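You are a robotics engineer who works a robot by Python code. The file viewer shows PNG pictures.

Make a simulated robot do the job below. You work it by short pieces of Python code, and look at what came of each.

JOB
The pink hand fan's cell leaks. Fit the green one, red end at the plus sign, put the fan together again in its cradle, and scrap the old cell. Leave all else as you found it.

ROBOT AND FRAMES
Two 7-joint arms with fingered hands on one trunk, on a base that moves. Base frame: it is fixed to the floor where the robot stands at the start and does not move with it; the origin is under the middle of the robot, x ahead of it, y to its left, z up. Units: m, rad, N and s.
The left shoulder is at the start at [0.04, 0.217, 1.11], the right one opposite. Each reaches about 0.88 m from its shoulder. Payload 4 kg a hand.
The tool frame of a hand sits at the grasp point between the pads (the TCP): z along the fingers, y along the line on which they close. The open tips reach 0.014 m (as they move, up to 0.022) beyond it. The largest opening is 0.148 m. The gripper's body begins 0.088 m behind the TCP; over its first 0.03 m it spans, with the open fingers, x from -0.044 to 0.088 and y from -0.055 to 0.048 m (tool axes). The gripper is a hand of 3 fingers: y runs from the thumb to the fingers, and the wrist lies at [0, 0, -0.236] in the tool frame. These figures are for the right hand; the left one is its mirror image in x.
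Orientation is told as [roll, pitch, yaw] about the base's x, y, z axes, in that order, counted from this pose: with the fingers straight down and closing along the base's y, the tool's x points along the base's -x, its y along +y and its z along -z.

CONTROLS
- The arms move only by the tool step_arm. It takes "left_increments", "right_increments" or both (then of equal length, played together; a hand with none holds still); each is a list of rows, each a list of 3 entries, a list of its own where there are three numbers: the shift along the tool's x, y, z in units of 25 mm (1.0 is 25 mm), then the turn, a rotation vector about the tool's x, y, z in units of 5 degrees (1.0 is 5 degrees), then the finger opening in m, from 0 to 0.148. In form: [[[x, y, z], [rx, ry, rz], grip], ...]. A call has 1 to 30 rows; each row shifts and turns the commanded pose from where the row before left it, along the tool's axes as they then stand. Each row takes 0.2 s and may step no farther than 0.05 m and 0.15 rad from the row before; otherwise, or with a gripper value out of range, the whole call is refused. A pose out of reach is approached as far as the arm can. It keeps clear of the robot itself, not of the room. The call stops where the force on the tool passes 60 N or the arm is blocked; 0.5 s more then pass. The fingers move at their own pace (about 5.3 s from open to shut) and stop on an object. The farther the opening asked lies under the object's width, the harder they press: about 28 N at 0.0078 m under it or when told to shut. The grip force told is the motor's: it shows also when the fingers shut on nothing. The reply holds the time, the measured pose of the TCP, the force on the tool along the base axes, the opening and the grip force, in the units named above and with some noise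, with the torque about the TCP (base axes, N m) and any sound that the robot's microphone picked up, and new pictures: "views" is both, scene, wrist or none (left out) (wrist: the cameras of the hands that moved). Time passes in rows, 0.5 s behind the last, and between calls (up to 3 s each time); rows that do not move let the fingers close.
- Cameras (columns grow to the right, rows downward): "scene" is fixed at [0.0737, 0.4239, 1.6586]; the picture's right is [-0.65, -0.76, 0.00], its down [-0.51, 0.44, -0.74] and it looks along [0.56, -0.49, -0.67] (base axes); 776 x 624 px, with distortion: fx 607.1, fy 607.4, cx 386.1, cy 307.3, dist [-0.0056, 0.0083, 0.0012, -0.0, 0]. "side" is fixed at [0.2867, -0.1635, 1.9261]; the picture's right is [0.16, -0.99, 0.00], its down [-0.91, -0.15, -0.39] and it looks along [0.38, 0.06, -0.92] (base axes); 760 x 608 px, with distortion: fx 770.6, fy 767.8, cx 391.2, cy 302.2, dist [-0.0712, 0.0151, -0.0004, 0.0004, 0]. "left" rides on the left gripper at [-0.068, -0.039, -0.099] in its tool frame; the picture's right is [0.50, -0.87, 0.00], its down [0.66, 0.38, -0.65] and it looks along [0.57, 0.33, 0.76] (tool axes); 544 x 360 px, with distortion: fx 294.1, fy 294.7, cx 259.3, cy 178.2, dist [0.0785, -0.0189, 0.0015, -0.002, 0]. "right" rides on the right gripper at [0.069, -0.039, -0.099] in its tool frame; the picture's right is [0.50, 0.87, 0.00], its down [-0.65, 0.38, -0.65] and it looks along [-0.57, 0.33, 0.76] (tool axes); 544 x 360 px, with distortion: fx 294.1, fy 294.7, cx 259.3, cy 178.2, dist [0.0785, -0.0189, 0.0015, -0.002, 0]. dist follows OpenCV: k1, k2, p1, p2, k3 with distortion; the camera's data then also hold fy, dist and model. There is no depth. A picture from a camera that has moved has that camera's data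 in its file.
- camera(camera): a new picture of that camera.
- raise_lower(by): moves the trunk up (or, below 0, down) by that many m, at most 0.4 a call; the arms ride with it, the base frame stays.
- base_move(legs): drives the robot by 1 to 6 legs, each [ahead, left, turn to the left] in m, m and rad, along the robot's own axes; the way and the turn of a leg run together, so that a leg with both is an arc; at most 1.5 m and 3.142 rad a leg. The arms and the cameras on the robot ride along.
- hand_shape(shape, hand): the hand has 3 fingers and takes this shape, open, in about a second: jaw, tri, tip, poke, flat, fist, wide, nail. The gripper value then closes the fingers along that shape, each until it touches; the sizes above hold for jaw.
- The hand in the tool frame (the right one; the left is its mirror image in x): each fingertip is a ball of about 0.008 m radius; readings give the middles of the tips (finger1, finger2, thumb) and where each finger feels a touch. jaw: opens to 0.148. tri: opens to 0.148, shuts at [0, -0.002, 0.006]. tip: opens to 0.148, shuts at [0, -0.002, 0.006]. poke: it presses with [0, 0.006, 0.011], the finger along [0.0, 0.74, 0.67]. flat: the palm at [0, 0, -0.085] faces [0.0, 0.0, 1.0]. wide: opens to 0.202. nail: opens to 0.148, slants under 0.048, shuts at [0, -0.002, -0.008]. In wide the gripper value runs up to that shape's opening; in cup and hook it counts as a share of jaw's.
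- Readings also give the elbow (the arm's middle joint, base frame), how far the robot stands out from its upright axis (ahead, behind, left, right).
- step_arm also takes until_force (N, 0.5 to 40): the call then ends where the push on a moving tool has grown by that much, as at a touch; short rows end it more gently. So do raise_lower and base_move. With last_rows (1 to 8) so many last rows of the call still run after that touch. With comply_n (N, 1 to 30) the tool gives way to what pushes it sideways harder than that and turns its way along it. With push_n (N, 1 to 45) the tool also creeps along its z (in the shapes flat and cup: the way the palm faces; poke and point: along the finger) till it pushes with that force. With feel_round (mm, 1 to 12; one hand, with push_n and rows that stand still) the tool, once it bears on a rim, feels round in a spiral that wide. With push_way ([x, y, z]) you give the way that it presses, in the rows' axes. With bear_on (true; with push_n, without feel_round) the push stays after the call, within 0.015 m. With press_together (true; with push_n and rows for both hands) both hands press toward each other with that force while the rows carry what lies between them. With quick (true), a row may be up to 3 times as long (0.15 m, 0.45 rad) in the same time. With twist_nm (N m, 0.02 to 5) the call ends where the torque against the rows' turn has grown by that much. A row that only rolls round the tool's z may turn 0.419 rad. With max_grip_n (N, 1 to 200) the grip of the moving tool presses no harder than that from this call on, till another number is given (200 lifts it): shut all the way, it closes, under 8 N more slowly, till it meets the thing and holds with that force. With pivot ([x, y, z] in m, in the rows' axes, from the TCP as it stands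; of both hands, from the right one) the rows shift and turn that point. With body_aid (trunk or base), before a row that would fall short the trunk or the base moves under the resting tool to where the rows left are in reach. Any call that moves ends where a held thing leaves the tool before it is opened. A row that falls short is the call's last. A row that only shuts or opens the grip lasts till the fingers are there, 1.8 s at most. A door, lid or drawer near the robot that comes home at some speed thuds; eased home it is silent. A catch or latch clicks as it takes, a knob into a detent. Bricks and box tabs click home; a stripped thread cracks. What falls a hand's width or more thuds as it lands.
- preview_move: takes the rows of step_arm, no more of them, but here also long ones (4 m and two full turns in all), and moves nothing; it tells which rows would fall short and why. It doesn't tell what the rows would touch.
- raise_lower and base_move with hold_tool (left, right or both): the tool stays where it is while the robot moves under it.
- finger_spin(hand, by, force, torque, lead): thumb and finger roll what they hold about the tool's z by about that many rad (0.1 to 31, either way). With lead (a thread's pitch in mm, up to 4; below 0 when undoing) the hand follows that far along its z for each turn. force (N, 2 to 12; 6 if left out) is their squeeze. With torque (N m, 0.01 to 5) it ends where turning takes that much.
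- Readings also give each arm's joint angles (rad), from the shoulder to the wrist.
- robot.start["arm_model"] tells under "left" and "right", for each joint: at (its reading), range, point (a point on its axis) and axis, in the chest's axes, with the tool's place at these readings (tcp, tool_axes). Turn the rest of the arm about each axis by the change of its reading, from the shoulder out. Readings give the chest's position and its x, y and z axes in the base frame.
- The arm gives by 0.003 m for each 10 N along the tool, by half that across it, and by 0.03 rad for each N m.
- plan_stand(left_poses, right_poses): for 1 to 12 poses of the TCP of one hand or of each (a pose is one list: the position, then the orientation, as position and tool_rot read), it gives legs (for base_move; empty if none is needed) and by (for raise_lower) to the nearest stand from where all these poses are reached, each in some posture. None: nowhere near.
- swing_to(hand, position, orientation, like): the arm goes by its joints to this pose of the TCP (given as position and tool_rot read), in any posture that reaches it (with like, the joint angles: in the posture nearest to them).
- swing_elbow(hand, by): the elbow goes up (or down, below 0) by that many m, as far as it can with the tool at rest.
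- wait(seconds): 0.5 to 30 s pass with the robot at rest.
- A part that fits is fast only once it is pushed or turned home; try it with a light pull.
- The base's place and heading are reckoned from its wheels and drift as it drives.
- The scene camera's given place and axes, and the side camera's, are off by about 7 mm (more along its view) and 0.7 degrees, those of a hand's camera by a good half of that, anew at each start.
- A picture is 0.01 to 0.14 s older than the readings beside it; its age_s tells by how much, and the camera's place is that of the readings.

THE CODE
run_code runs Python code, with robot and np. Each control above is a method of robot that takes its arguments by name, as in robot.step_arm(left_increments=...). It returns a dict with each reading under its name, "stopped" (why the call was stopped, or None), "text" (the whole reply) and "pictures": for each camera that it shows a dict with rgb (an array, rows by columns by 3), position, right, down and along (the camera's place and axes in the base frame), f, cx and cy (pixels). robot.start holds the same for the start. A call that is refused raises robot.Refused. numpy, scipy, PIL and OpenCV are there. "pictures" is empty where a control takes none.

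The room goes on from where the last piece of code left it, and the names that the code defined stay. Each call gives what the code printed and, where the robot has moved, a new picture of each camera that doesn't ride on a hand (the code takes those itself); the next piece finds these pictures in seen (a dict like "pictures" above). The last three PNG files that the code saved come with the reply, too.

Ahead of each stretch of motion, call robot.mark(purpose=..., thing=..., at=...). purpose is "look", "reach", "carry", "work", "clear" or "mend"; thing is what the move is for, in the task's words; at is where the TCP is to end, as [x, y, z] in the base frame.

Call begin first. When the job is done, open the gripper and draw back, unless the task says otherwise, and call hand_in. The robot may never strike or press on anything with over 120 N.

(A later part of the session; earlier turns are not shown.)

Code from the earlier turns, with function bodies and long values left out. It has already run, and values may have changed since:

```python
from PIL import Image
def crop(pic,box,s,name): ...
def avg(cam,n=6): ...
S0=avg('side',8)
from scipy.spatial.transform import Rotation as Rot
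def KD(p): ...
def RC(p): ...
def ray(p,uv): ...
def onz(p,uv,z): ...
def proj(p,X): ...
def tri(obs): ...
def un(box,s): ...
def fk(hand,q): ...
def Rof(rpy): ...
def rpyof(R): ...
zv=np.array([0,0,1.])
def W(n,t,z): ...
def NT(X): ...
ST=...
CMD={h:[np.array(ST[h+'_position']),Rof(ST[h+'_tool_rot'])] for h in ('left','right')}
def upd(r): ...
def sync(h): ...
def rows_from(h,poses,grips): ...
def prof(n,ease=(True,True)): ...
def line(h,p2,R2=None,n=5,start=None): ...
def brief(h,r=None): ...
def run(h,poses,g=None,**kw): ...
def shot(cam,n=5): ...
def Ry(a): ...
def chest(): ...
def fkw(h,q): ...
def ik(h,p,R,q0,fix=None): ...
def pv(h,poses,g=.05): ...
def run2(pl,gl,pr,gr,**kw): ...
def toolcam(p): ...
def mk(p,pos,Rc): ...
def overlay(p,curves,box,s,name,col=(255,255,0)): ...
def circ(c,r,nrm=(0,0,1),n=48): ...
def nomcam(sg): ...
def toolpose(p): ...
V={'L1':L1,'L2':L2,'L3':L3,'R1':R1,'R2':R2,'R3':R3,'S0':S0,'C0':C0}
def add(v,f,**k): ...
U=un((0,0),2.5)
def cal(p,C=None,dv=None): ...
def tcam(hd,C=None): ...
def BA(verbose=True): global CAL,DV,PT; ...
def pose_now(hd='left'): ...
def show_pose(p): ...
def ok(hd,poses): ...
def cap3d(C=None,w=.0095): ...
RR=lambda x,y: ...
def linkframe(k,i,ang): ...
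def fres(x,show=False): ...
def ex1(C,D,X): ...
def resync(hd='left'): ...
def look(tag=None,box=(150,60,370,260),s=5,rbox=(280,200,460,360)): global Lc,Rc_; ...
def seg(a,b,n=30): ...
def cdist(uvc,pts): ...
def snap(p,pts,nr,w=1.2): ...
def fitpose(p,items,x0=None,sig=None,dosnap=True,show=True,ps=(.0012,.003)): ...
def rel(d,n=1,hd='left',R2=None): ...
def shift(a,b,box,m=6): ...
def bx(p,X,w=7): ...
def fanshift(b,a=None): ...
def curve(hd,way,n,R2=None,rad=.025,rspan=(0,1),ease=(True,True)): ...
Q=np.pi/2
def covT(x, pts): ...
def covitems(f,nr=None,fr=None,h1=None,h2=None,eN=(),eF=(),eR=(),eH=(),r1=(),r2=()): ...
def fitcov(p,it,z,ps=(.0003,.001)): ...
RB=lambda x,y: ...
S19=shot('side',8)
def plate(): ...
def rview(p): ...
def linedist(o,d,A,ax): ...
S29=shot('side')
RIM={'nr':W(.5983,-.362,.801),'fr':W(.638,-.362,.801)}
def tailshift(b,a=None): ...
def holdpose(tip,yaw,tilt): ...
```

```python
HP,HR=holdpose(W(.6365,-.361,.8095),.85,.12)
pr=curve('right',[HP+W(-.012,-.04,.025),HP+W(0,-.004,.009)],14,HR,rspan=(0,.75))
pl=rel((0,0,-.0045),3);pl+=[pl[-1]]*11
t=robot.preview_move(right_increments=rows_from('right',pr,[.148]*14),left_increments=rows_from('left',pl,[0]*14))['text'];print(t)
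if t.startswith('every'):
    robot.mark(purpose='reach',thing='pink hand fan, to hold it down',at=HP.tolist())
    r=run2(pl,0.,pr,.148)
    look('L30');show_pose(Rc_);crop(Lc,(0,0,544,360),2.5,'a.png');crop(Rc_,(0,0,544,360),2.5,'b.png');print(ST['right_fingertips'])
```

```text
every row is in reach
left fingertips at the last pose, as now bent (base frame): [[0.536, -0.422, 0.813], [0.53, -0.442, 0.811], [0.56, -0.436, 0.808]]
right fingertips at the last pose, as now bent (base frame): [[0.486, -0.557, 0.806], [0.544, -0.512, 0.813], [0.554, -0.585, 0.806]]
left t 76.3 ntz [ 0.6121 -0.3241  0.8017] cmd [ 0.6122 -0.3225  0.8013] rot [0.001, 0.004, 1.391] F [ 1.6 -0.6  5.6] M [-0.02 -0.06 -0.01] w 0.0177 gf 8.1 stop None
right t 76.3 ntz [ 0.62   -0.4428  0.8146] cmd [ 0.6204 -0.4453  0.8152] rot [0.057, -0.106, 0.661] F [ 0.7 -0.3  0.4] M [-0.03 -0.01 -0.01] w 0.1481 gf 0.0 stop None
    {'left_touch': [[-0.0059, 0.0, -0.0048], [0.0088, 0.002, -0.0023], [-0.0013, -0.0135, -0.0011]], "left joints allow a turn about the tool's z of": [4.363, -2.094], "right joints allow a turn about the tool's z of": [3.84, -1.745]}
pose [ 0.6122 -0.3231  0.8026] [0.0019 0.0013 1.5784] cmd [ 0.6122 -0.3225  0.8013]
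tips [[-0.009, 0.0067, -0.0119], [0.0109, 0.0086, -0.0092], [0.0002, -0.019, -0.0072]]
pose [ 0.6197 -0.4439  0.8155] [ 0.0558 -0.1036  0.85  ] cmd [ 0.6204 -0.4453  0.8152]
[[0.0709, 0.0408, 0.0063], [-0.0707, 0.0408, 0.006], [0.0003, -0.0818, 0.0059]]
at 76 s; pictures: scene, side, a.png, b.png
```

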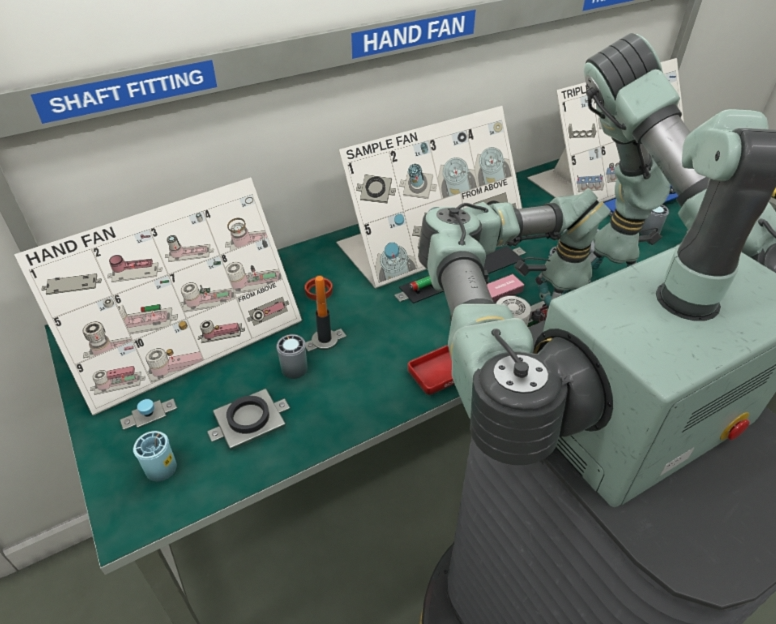

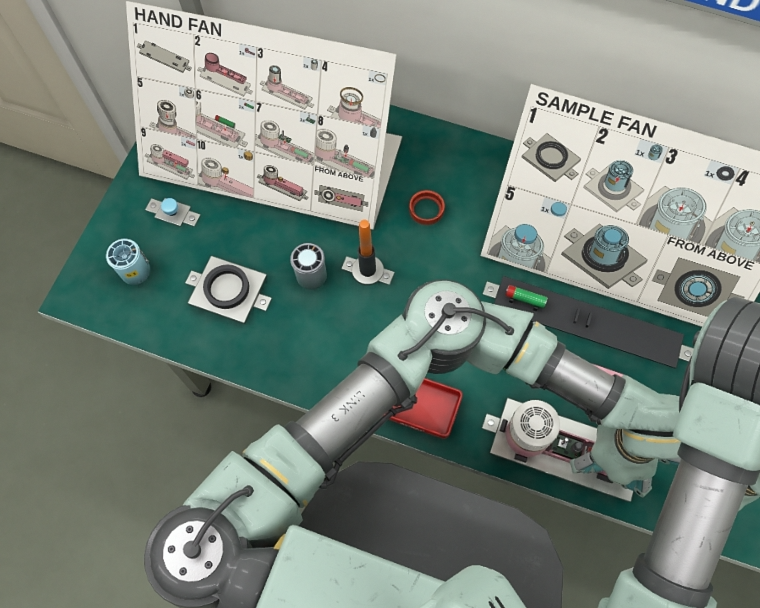

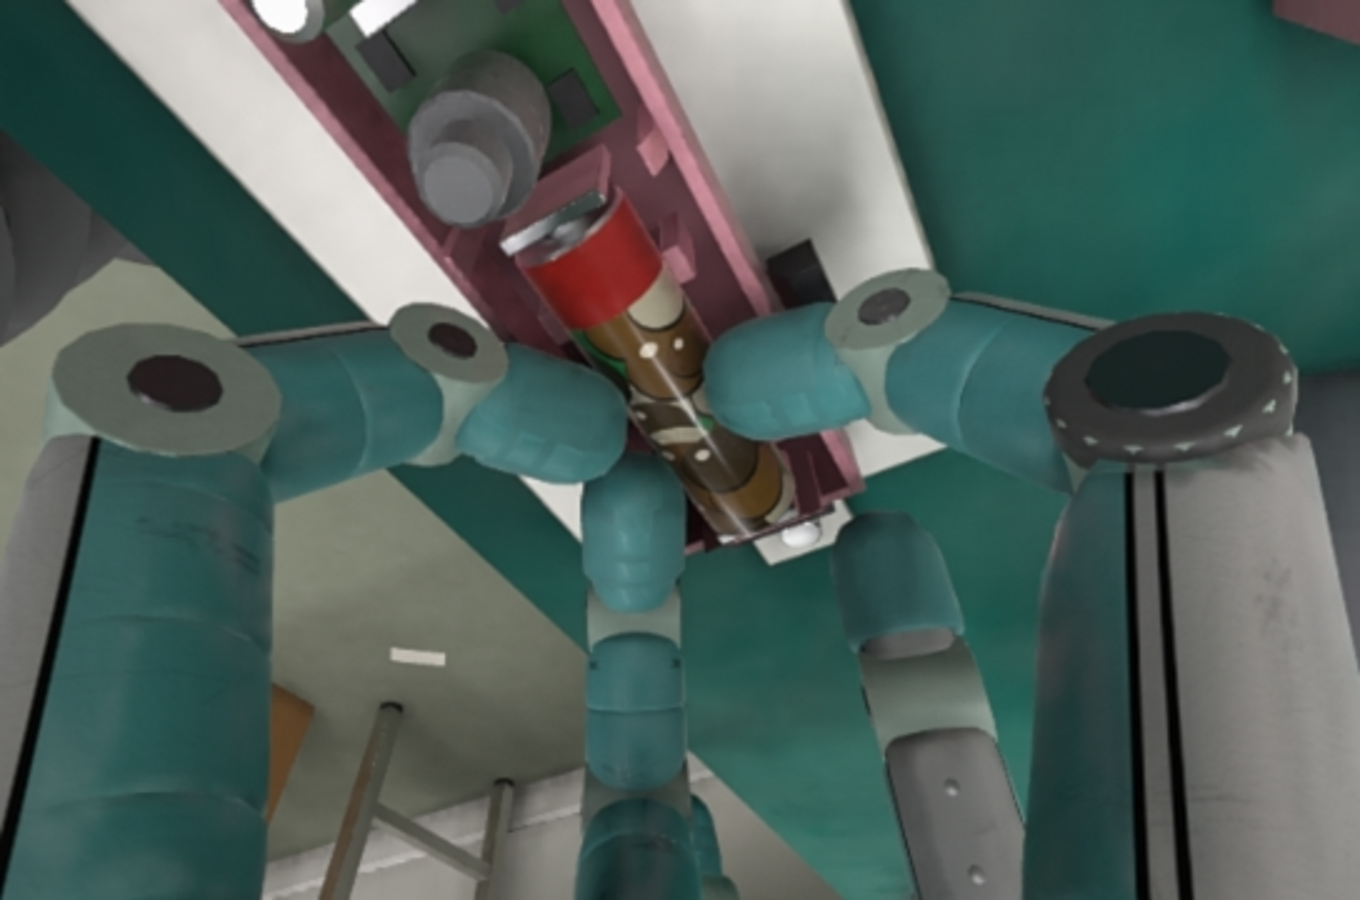

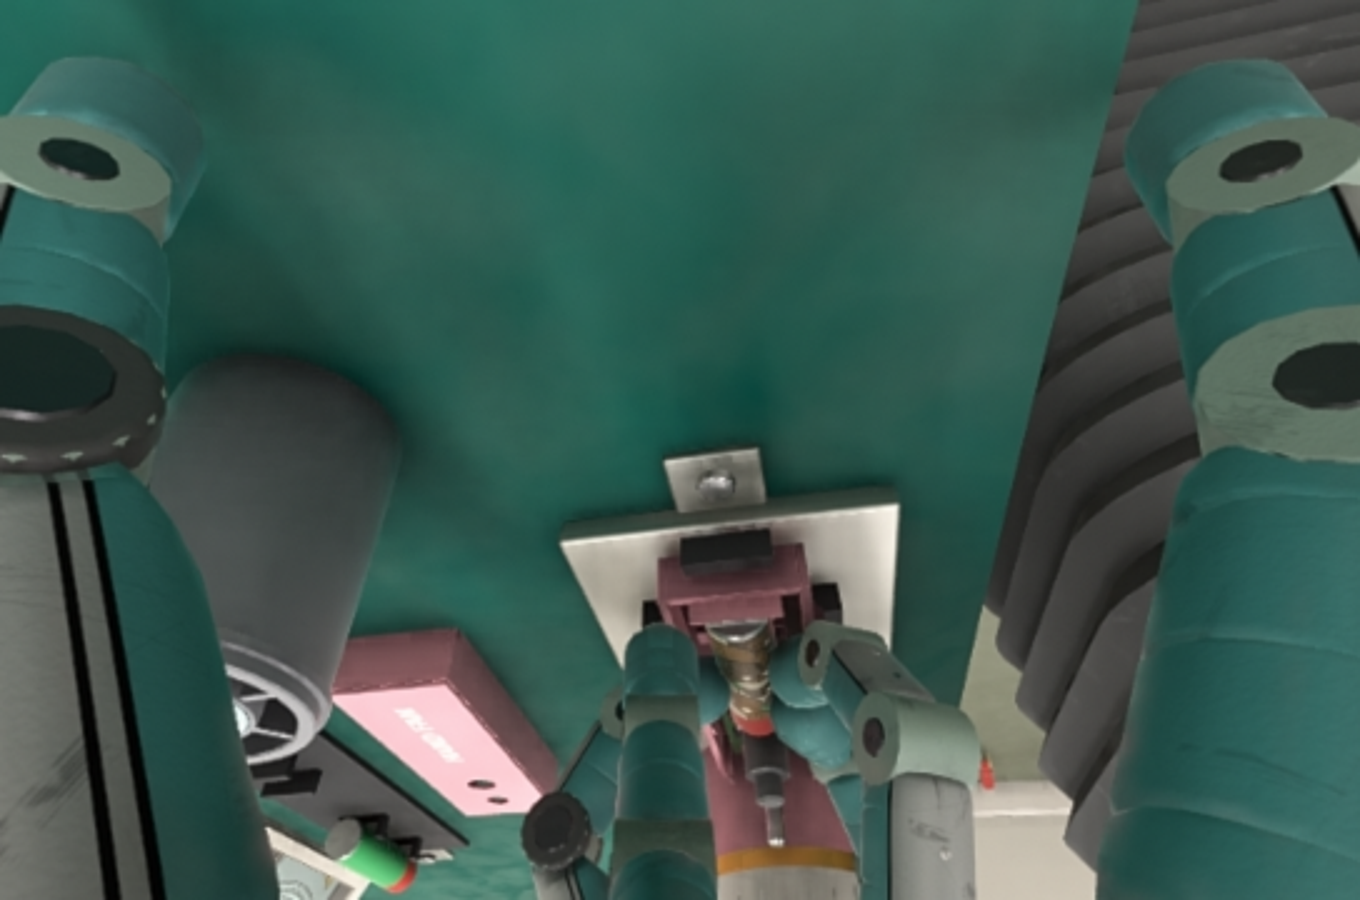

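```python
qa,qb=cal(V['L30']),cal(V['L30r'])
T_,e=tri([(qa,U(884,552)),(qb,U(662,663))]);C_,e2=tri([(qa,U(864,491)),(qb,U(661,600))]);print(NT(T_),e,NT(C_),e2)
d=NT(C_-T_)+[-.0012,.0005,0];print(d)
assert np.abs(d[:2]).max()<.006
robot.mark(purpose='work',thing='pink hand fan, to hold it down',at=HP.tolist())
r=run('right',rel((d[0],d[1],-.006),2,'right'))
r=run('right',rel((0,0,0),6,'right'),push_n=8,bear_on=True);brief('left')
look('L31');crop(Lc,(0,0,544,360),2.5,'a.png');im=Image.fromarray(Rc_['rgb']).crop((200,190,400,360)).rotate(180); im.resize((1200,1020),Image.BICUBIC).save('b.png');print(ST['right_fingertips'])
```

```text
[ 0.6366 -0.3592  0.818 ] [array([-1.7,  0.3]), array([-1.1,  0.1])] [ 0.6363 -0.3613  0.8014] [array([-1.4,  0.3]), array([-1. ,  0.1])]
[-0.0015 -0.0016 -0.0166]
right t 77.0 ntz [ 0.6201 -0.4456  0.8082] cmd [ 0.6189 -0.4469  0.8092] rot [0.055, -0.107, 0.664] F [-0.4 -0.1 -0.2] M [ 0.   -0.02  0.  ] w 0.1481 gf 0.0 stop None
    {'left_touch': [[-0.0058, -0.0002, -0.0047], [0.0079, 0.0021, -0.0025], [-0.0007, -0.0141, 0.0005]], "right joints allow a turn about the tool's z of": [3.491, -1.745]}
right t 78.6 ntz [ 0.6184 -0.4448  0.8014] cmd [ 0.6189 -0.4469  0.8092] rot [0.058, -0.117, 0.663] F [ 0.  -2.2  5. ] M [ 0.43 -0.08  0.  ] w 0.1471 gf 0.1 stop None
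    {'left_mean force': [0.84, 0.24, 5.18], 'left_touch': [[-0.006, -0.0002, -0.0048], [0.0085, 0.0019, -0.0022], [-0.002, -0.014, -0.0004]], 'right_mean force': [-0.65, -1.06, 3.26], 'right_still pressing with': 8, 'right_touch': [None, [-0.0715, 0.0418, 0.0102], None], "right joints allow a turn about the tool's z of": [3.316, -1.745]}
left t 78.6 ntz [ 0.612  -0.3241  0.8017] cmd [ 0.6122 -0.3225  0.8013] rot [0.002, 0.001, 1.392] F [-0.5 -0.8  4.2] M [ 0.   -0.01 -0.01] w 0.0177 gf 8.1 stop None
pose [ 0.6121 -0.3231  0.8026] [0.0016 0.0008 1.5788] cmd [ 0.6122 -0.3225  0.8013]
tips [[-0.009, 0.0067, -0.0119], [0.0109, 0.0086, -0.0092], [0.0002, -0.019, -0.0072]]
[[0.0709, 0.0408, 0.0063], [-0.0727, 0.0407, 0.0054], [0.0003, -0.0818, 0.0059]]
at 79 s; pictures: scene, side, a.png, b.png
```

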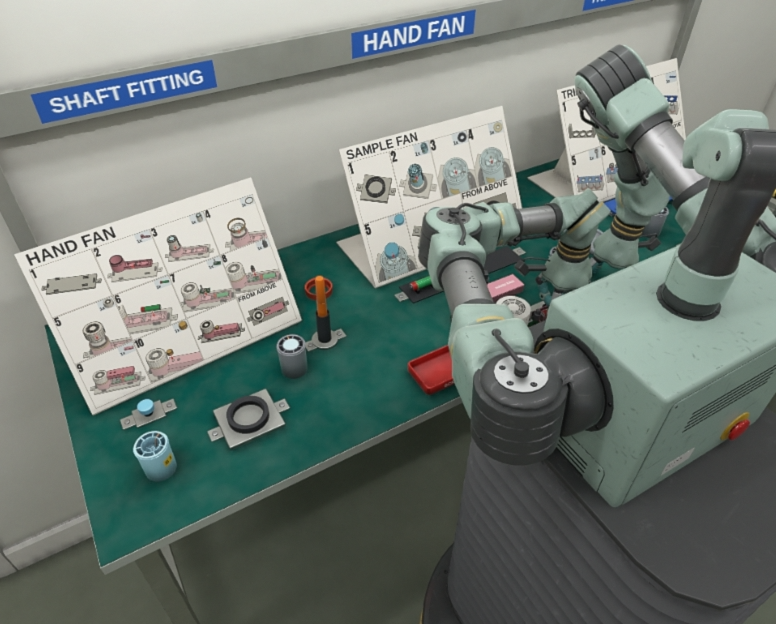

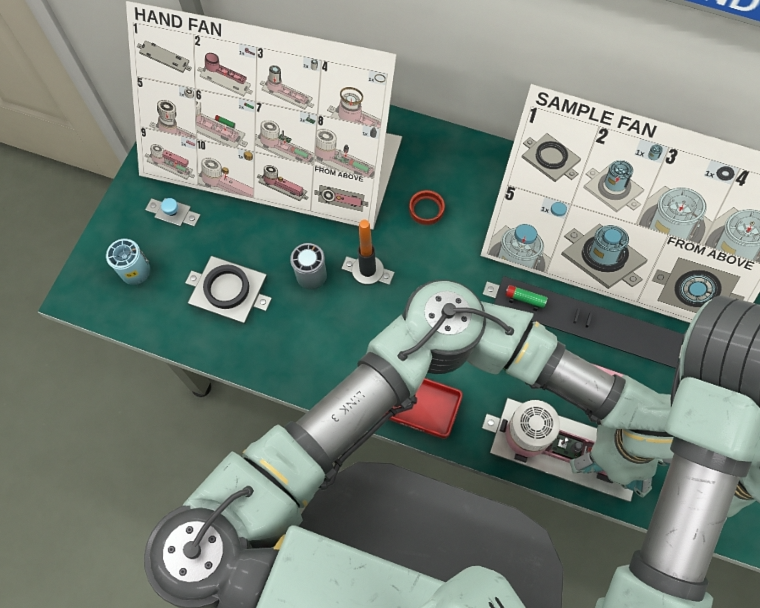

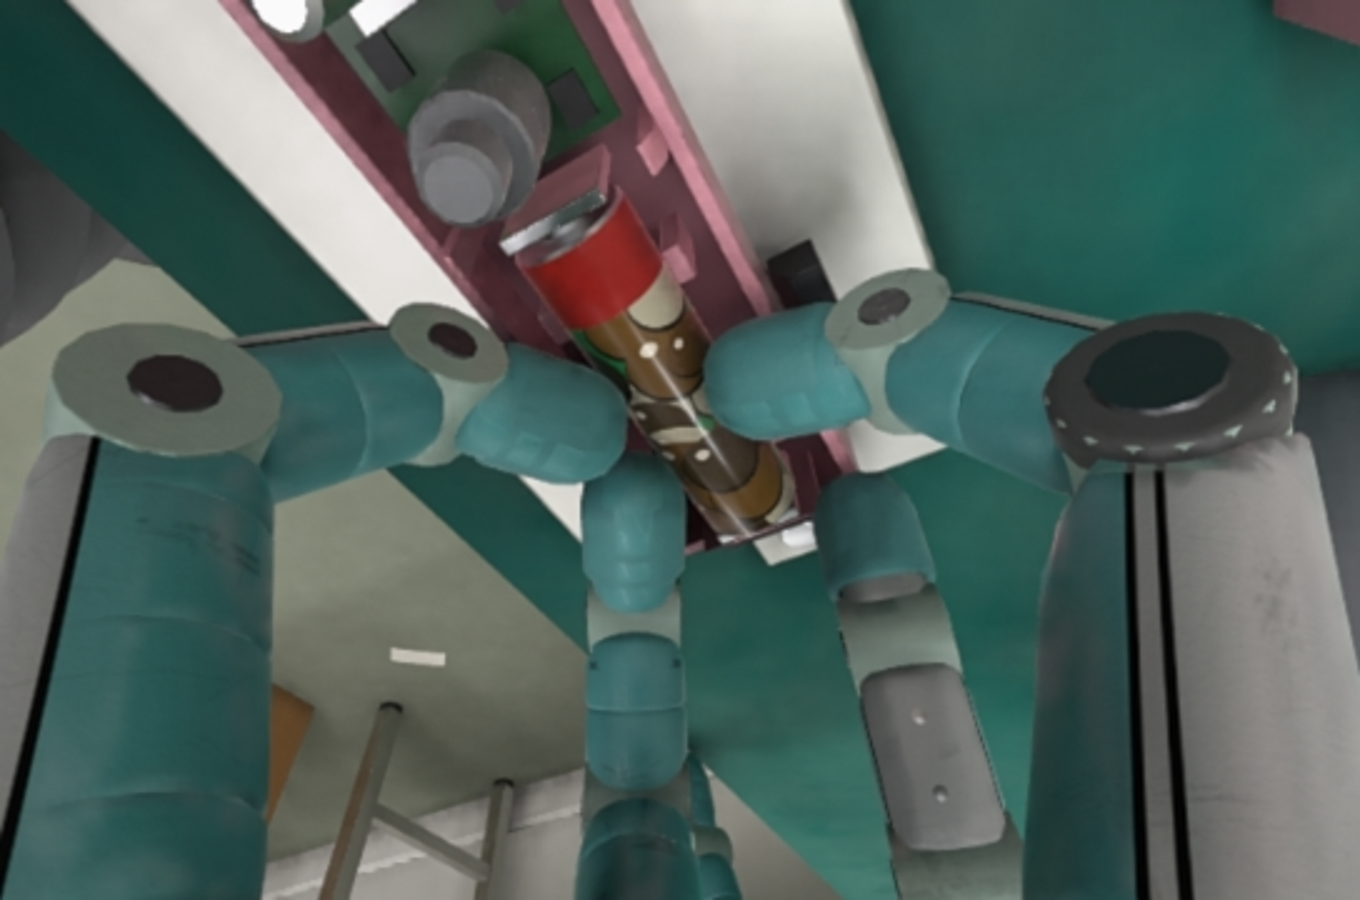

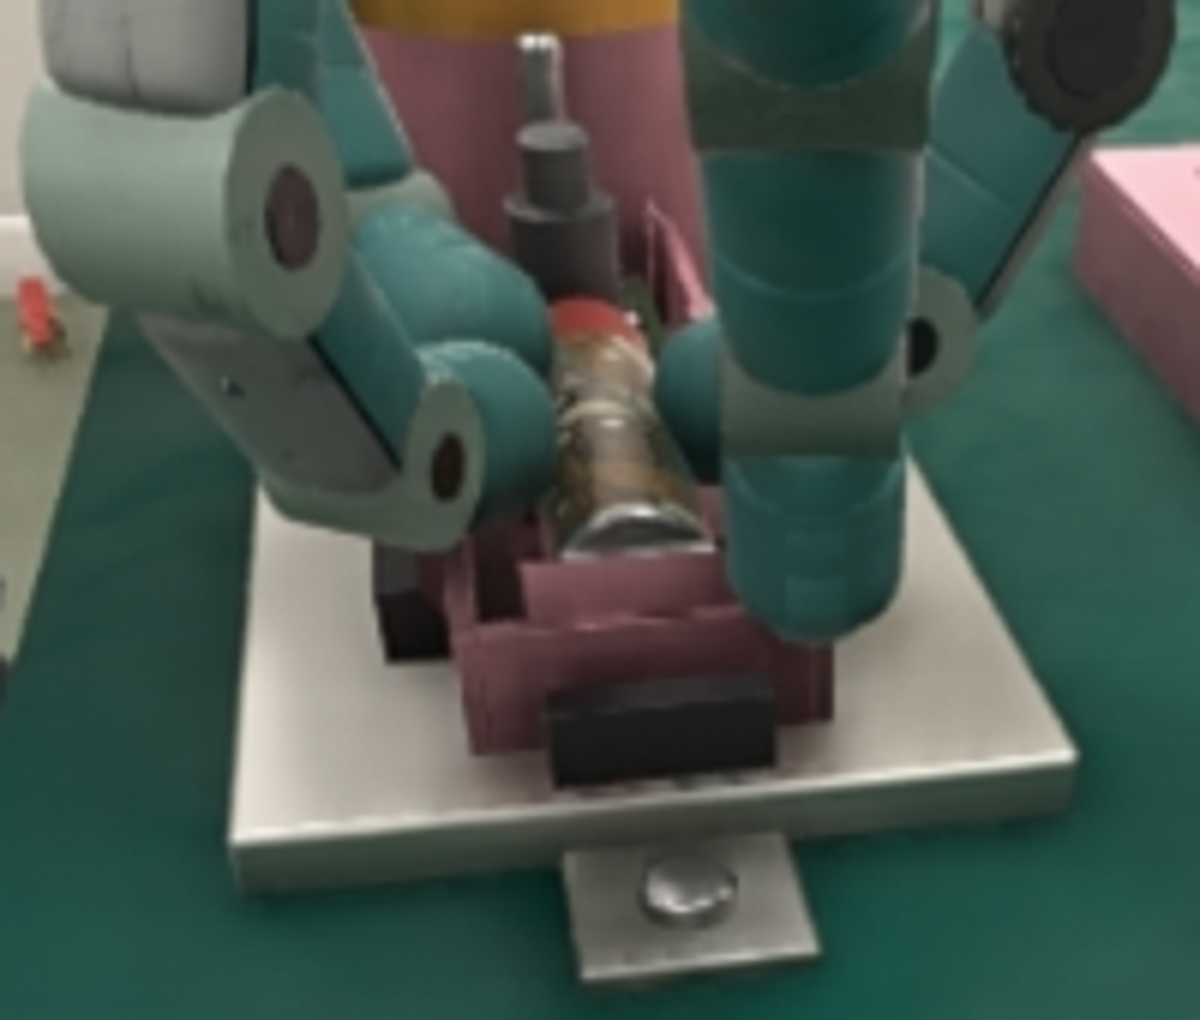

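```python
def look2(tag):
    look(tag);crop(Lc,(130,40,400,260),5,'a.png');im=Image.fromarray(Rc_['rgb']).crop((200,190,400,360)).rotate(180); im.resize((1000,850),Image.BICUBIC).save('b.png')
robot.mark(purpose='mend',thing='old cell',at=W(.6122,-.3225,.799).tolist())
r=run('left',rel((.0003,0,0),4),.026,push_n=9)
print(ST['left_fingertips'])
r=run('left',rel((0,0,0),7),.0,push_n=9,max_grip_n=10);brief('right')
look2('L32')
```

```text
left t 80.3 ntz [ 0.6108 -0.3243  0.8008] cmd [ 0.6125 -0.3225  0.8013] rot [0.004, 0.001, 1.392] F [ 0.6 -0.2  2.2] M [ 0.01 -0.01  0.03] w 0.0268 gf 0.1 stop None
    {'left_touch': [[-0.0149, 0.0125, -0.0015], [0.0144, 0.0109, -0.0009], None], 'right_still pressing with': 8, 'right_touch': [None, [-0.0739, 0.0433, 0.0117], None], "left joints allow a turn about the tool's z of": [4.363, -2.094]}
[[-0.0183, 0.0101, -0.0079], [0.0175, 0.0109, -0.0079], [0.0001, -0.0213, -0.0082]]
left t 83.6 ntz [ 0.6107 -0.3247  0.8007] cmd [ 0.6125 -0.3225  0.8013] rot [-0.002, 0.003, 1.39] F [ 0.2 -3.   7.8] M [-0.01 -0.1  -0.02] w 0.0197 gf 10.2 stop None
    {'left_mean force': [-0.38, -3.63, 7.59], 'left_touch': [[-0.0102, 0.0028, -0.0034], [0.007, 0.0042, -0.0018], [-0.0001, -0.0186, -0.0021]], 'right_mean force': [-0.32, -2.1, 7.7], 'right_still pressing with': 8, 'right_touch': [None, [-0.0735, 0.0428, 0.0107], None], "left joints allow a turn about the tool's z of": [4.363, -2.094]}
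right t 83.6 ntz [ 0.6207 -0.4437  0.8022] cmd [ 0.6189 -0.4469  0.8092] rot [0.07, -0.123, 0.66] F [ 0.4 -2.2  7.3] M [ 0.63 -0.17 -0.06] w 0.1481 gf 0.1 stop None
pose [ 0.6124 -0.3256  0.7988] [-0.0028  0.0034  1.5769] cmd [ 0.6125 -0.3225  0.8013]
tips [[-0.0116, 0.0087, -0.0092], [0.0091, 0.0093, -0.0103], [-0.0003, -0.0198, -0.009]]
at 84 s; pictures: scene, side, a.png, b.png
```

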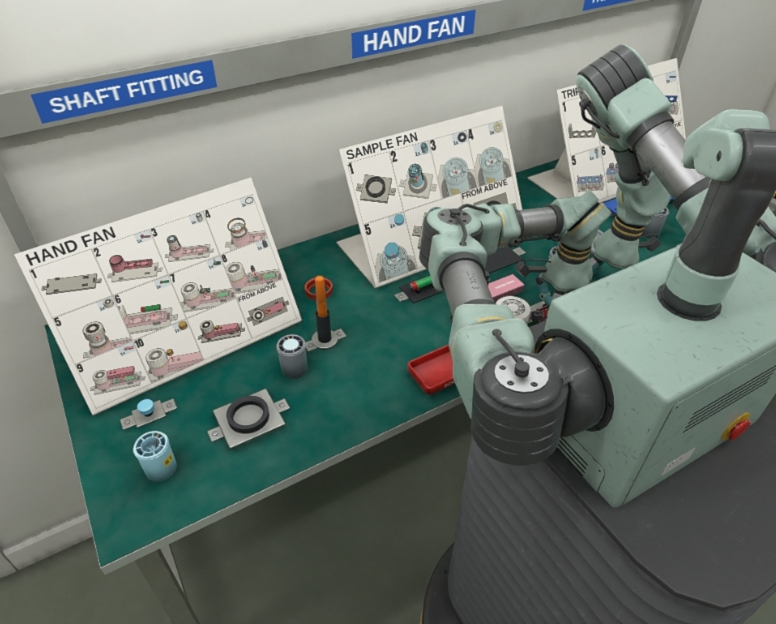

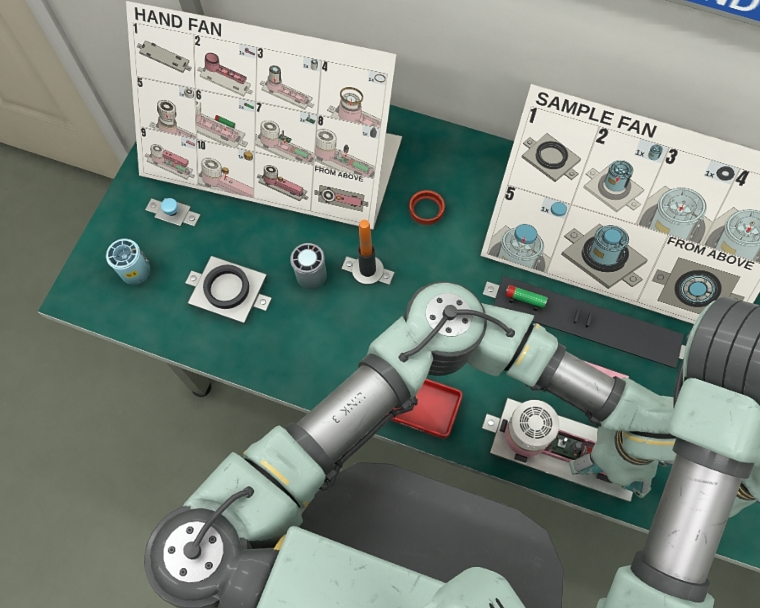

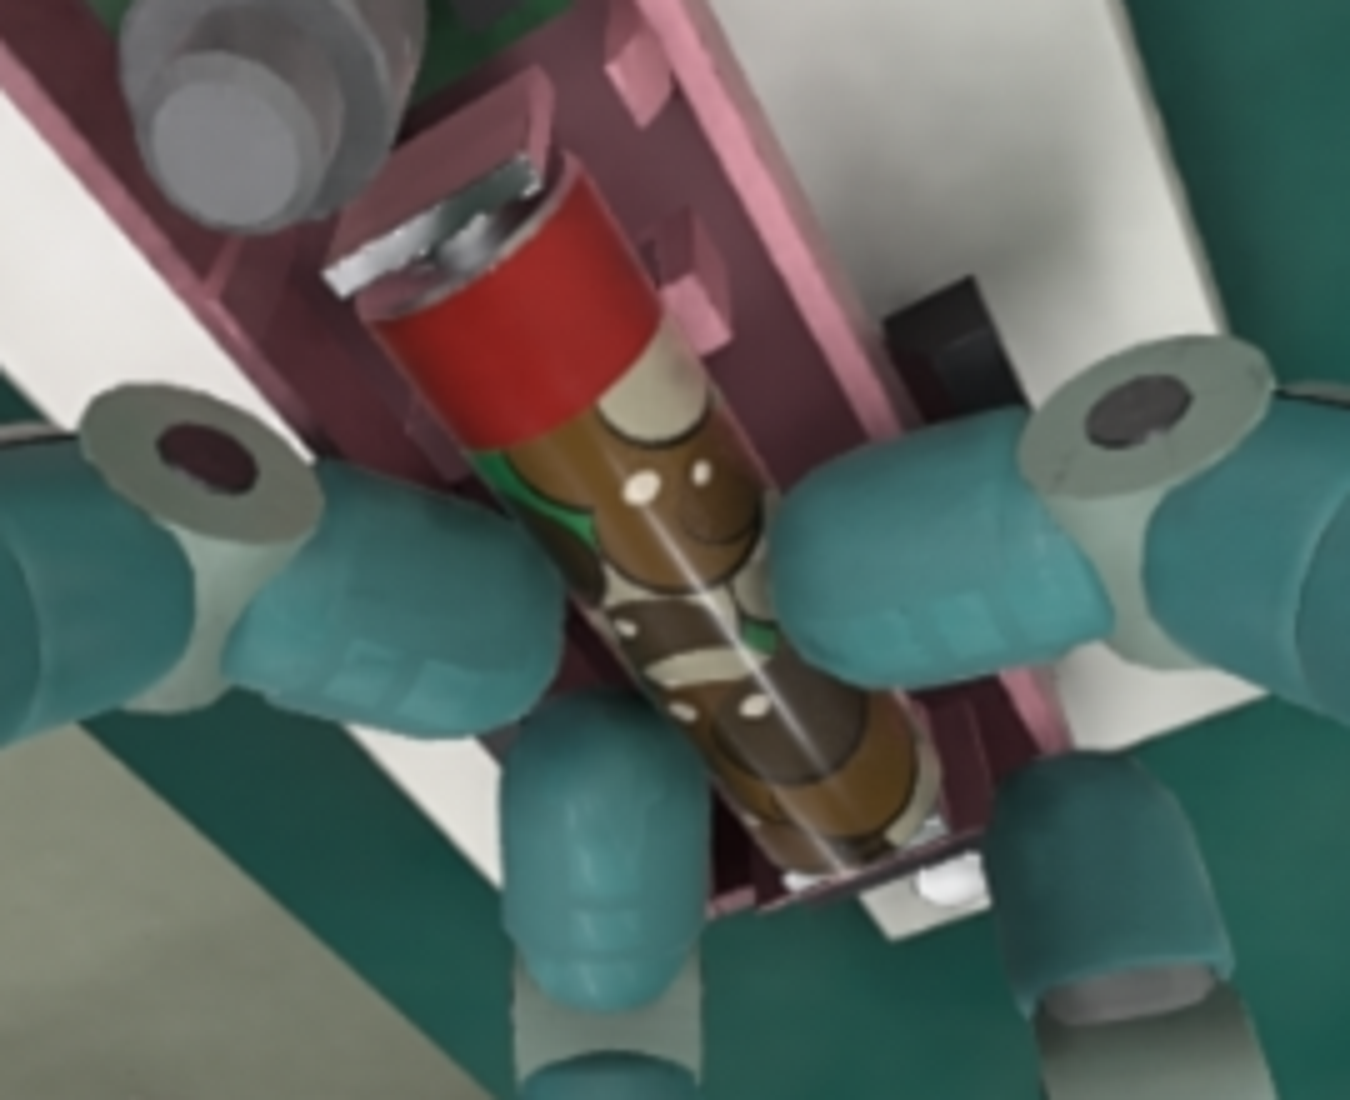

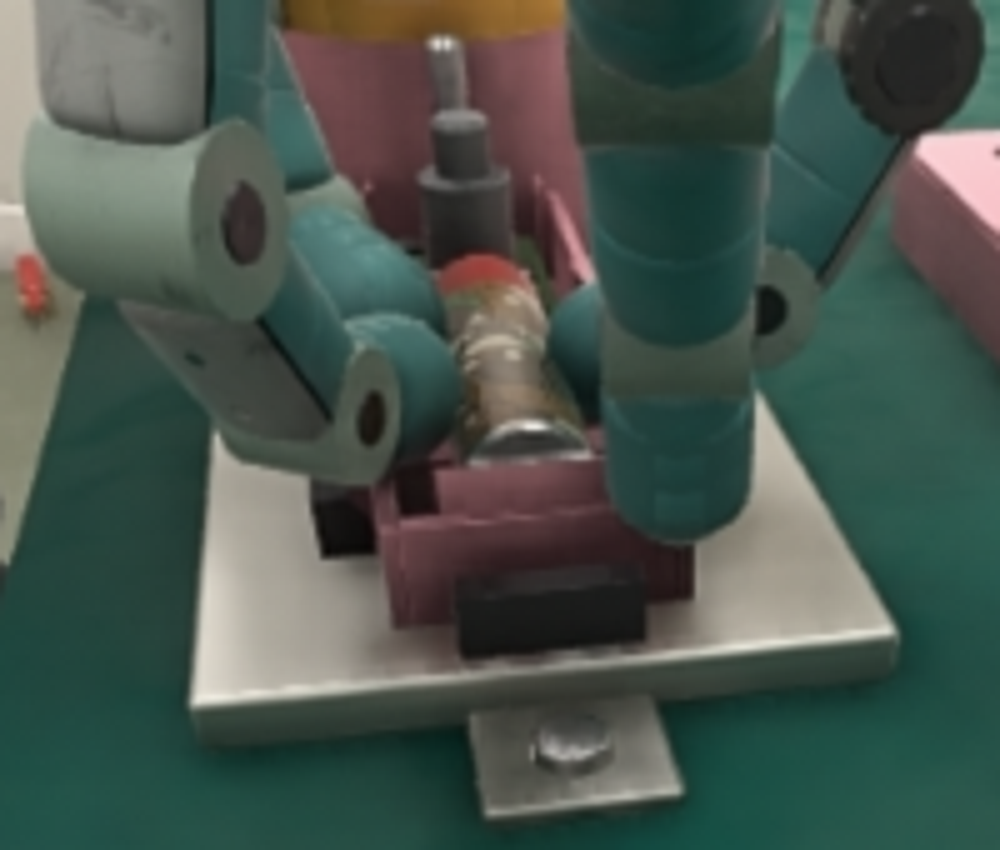

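```python
CMD['left'][0]=W(.612,-.3235,.7975)
robot.mark(purpose='work',thing='old cell',at=W(.612,-.324,.81).tolist())
r=run('left',rel((0,-.001,.010),3));brief('right')
look2('L33')
```

```text
left t 85.6 ntz [ 0.6121 -0.3239  0.8105] cmd [ 0.612  -0.3245  0.8075] rot [0.0, 0.0, 1.387] F [-0.3  1.8  4.6] M [-0.02 -0.02  0.04] w 0.0 gf 7.5 stop stopped in row 3 (left hand): the held thing left the tool; the commanded pose is now the measured one
    {'left_touch': [[-0.0032, 0.001, -0.0022], None, [0.0014, -0.0049, -0.0035]], 'right_still pressing with': 8, 'right_touch': [None, [-0.0742, 0.0433, 0.0111], None], "left joints allow a turn about the tool's z of": [4.189, -2.094], 'stopped in row 3 (left hand)': 'the held thing left the tool; the commanded pose is now the measured one'}
right t 85.6 ntz [ 0.6195 -0.4444  0.8018] cmd [ 0.6189 -0.4469  0.8092] rot [0.067, -0.125, 0.659] F [-0.8 -2.2  7.3] M [ 0.65 -0.13 -0.08] w 0.1481 gf 0.2 stop stopped in row 3 (left hand): the held thing left the tool; the commanded pose is now the measured one
pose [ 0.6118 -0.3242  0.8097] [-0.0001 -0.002   1.5764] cmd [ 0.612  -0.3245  0.8075]
tips [[-0.0081, 0.005, -0.0053], [0.0048, 0.0044, -0.0076], [0.0007, -0.0078, -0.0069]]
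at 86 s; pictures: scene, side, a.png, b.png
```

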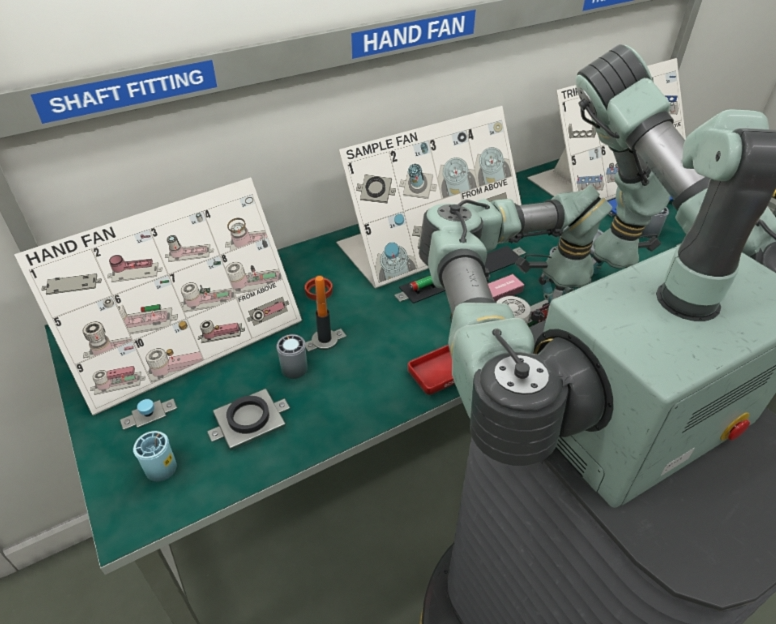

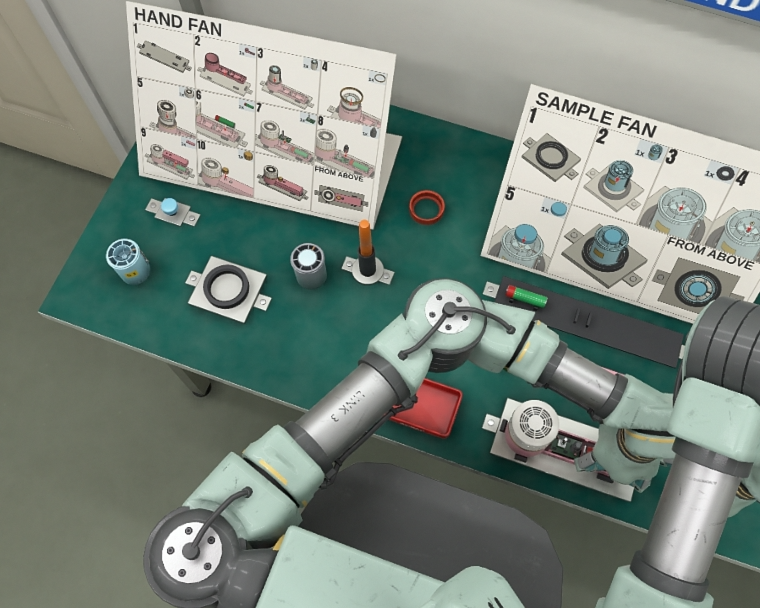

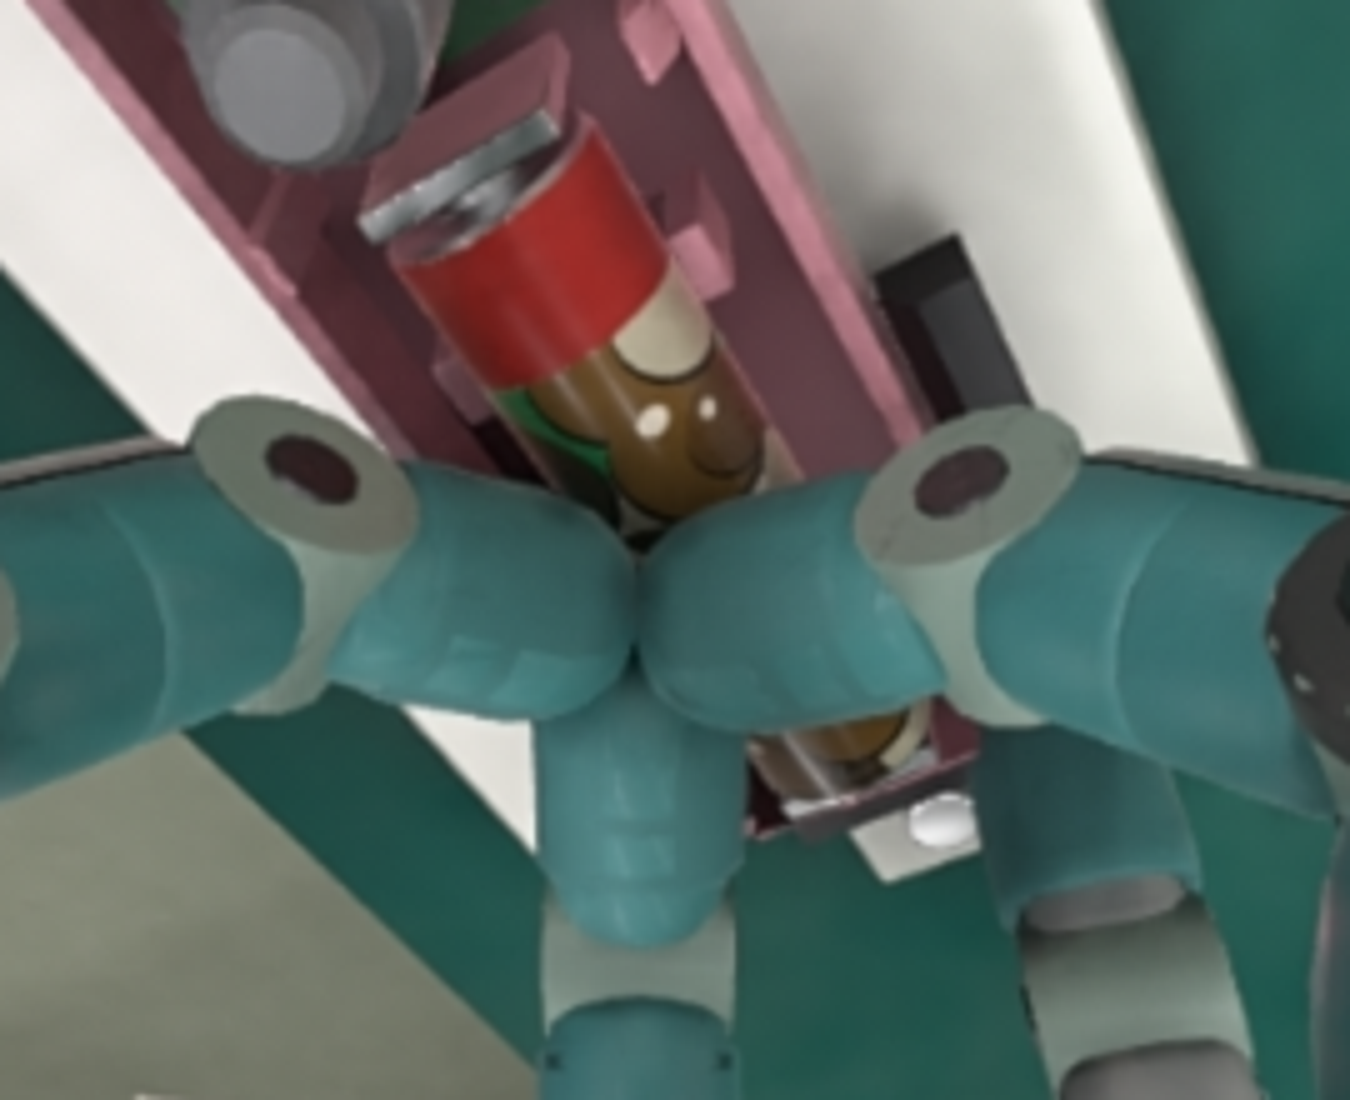

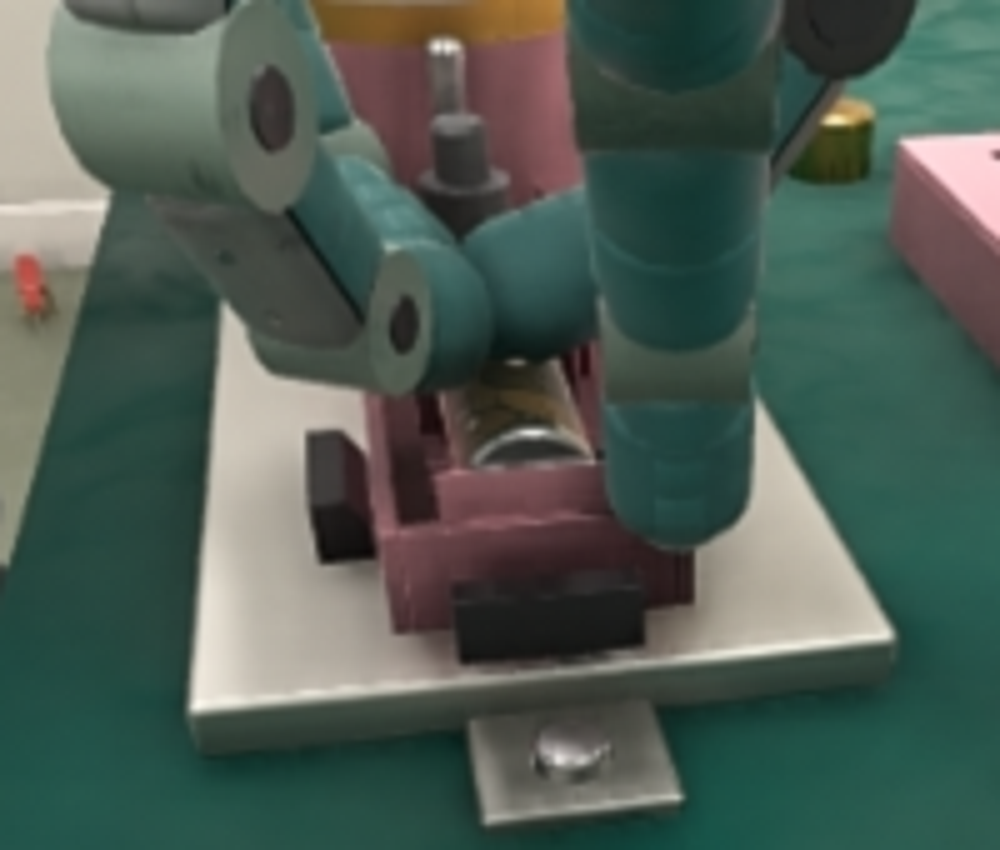

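```python
CMD['left']=[W(.612,-.3235,.810),Rof([0.001,-.001,1.388])]
robot.mark(purpose='mend',thing='pink hand fan, to hold it down',at=W(.6122,-.3195,.801).tolist())
p1=CMD['left'][0];R_=Ry(Q+.006)
ps=[(W(*a),R_) for a in [(.6122,-.3235,.813),(.6122,-.322,.813),(.6122,-.3205,.813),(.6122,-.3195,.813),(.6122,-.3195,.812),(.6122,-.3195,.810),(.6122,-.3195,.806),(.6122,-.3195,.803)]]
r=run('left',ps,.034)
r=run('left',rel((0,0,0),4),.034,push_n=12,bear_on=True);brief('right')
look2('L34')
qb=cal(V['L34r'])
R5=lambda x,y:(400-x/5-.5,360-y/5-.5)
```

```text
left t 87.6 ntz [ 0.6128 -0.3212  0.8025] cmd [ 0.6122 -0.3195  0.803 ] rot [0.0, 0.0, 1.387] F [0.7 0.3 1.7] M [-0.02 -0.02  0.01] w 0.0331 gf 0.1 stop None
    {'left_touch': [[-0.0157, 0.0126, 0.0], None, [-0.0007, -0.025, 0.0]], 'right_still pressing with': 8, 'right_touch': [None, [-0.0738, 0.0423, 0.0104], None], "left joints allow a turn about the tool's z of": [4.363, -2.094]}
left t 89.0 ntz [ 0.6136 -0.3208  0.8005] cmd [ 0.6122 -0.3195  0.803 ] rot [-0.002, 0.002, 1.387] F [ 0.1  1.3 13.4] M [ 0.11  0.01 -0.04] w 0.0343 gf 0.0 stop None
    {'left_mean force': [-0.03, 0.62, 10.08], 'left_still pressing with': 12, 'left_touch': [[-0.0171, 0.0112, -0.0013], [0.0169, 0.0122, -0.0011], [0.0007, -0.0238, -0.0004]], 'right_mean force': [0.33, -2.02, 7.59], 'right_still pressing with': 8, 'right_touch': [None, [-0.074, 0.0423, 0.0111], None], "left joints allow a turn about the tool's z of": [4.363, -2.094]}
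right t 89.0 ntz [ 0.6192 -0.4443  0.8018] cmd [ 0.6189 -0.4469  0.8092] rot [0.068, -0.121, 0.658] F [ 0.9 -2.4  7.3] M [ 0.68 -0.11 -0.07] w 0.148 gf 0.2 stop None
pose [ 0.613  -0.3207  0.8009] [-0.0014  0.0017  1.5748] cmd [ 0.6122 -0.3195  0.803 ]
tips [[-0.0219, 0.0131, -0.0089], [0.021, 0.0125, -0.0086], [-0.0008, -0.0236, -0.0082]]
at 89 s; pictures: scene, side, a.png, b.png
```

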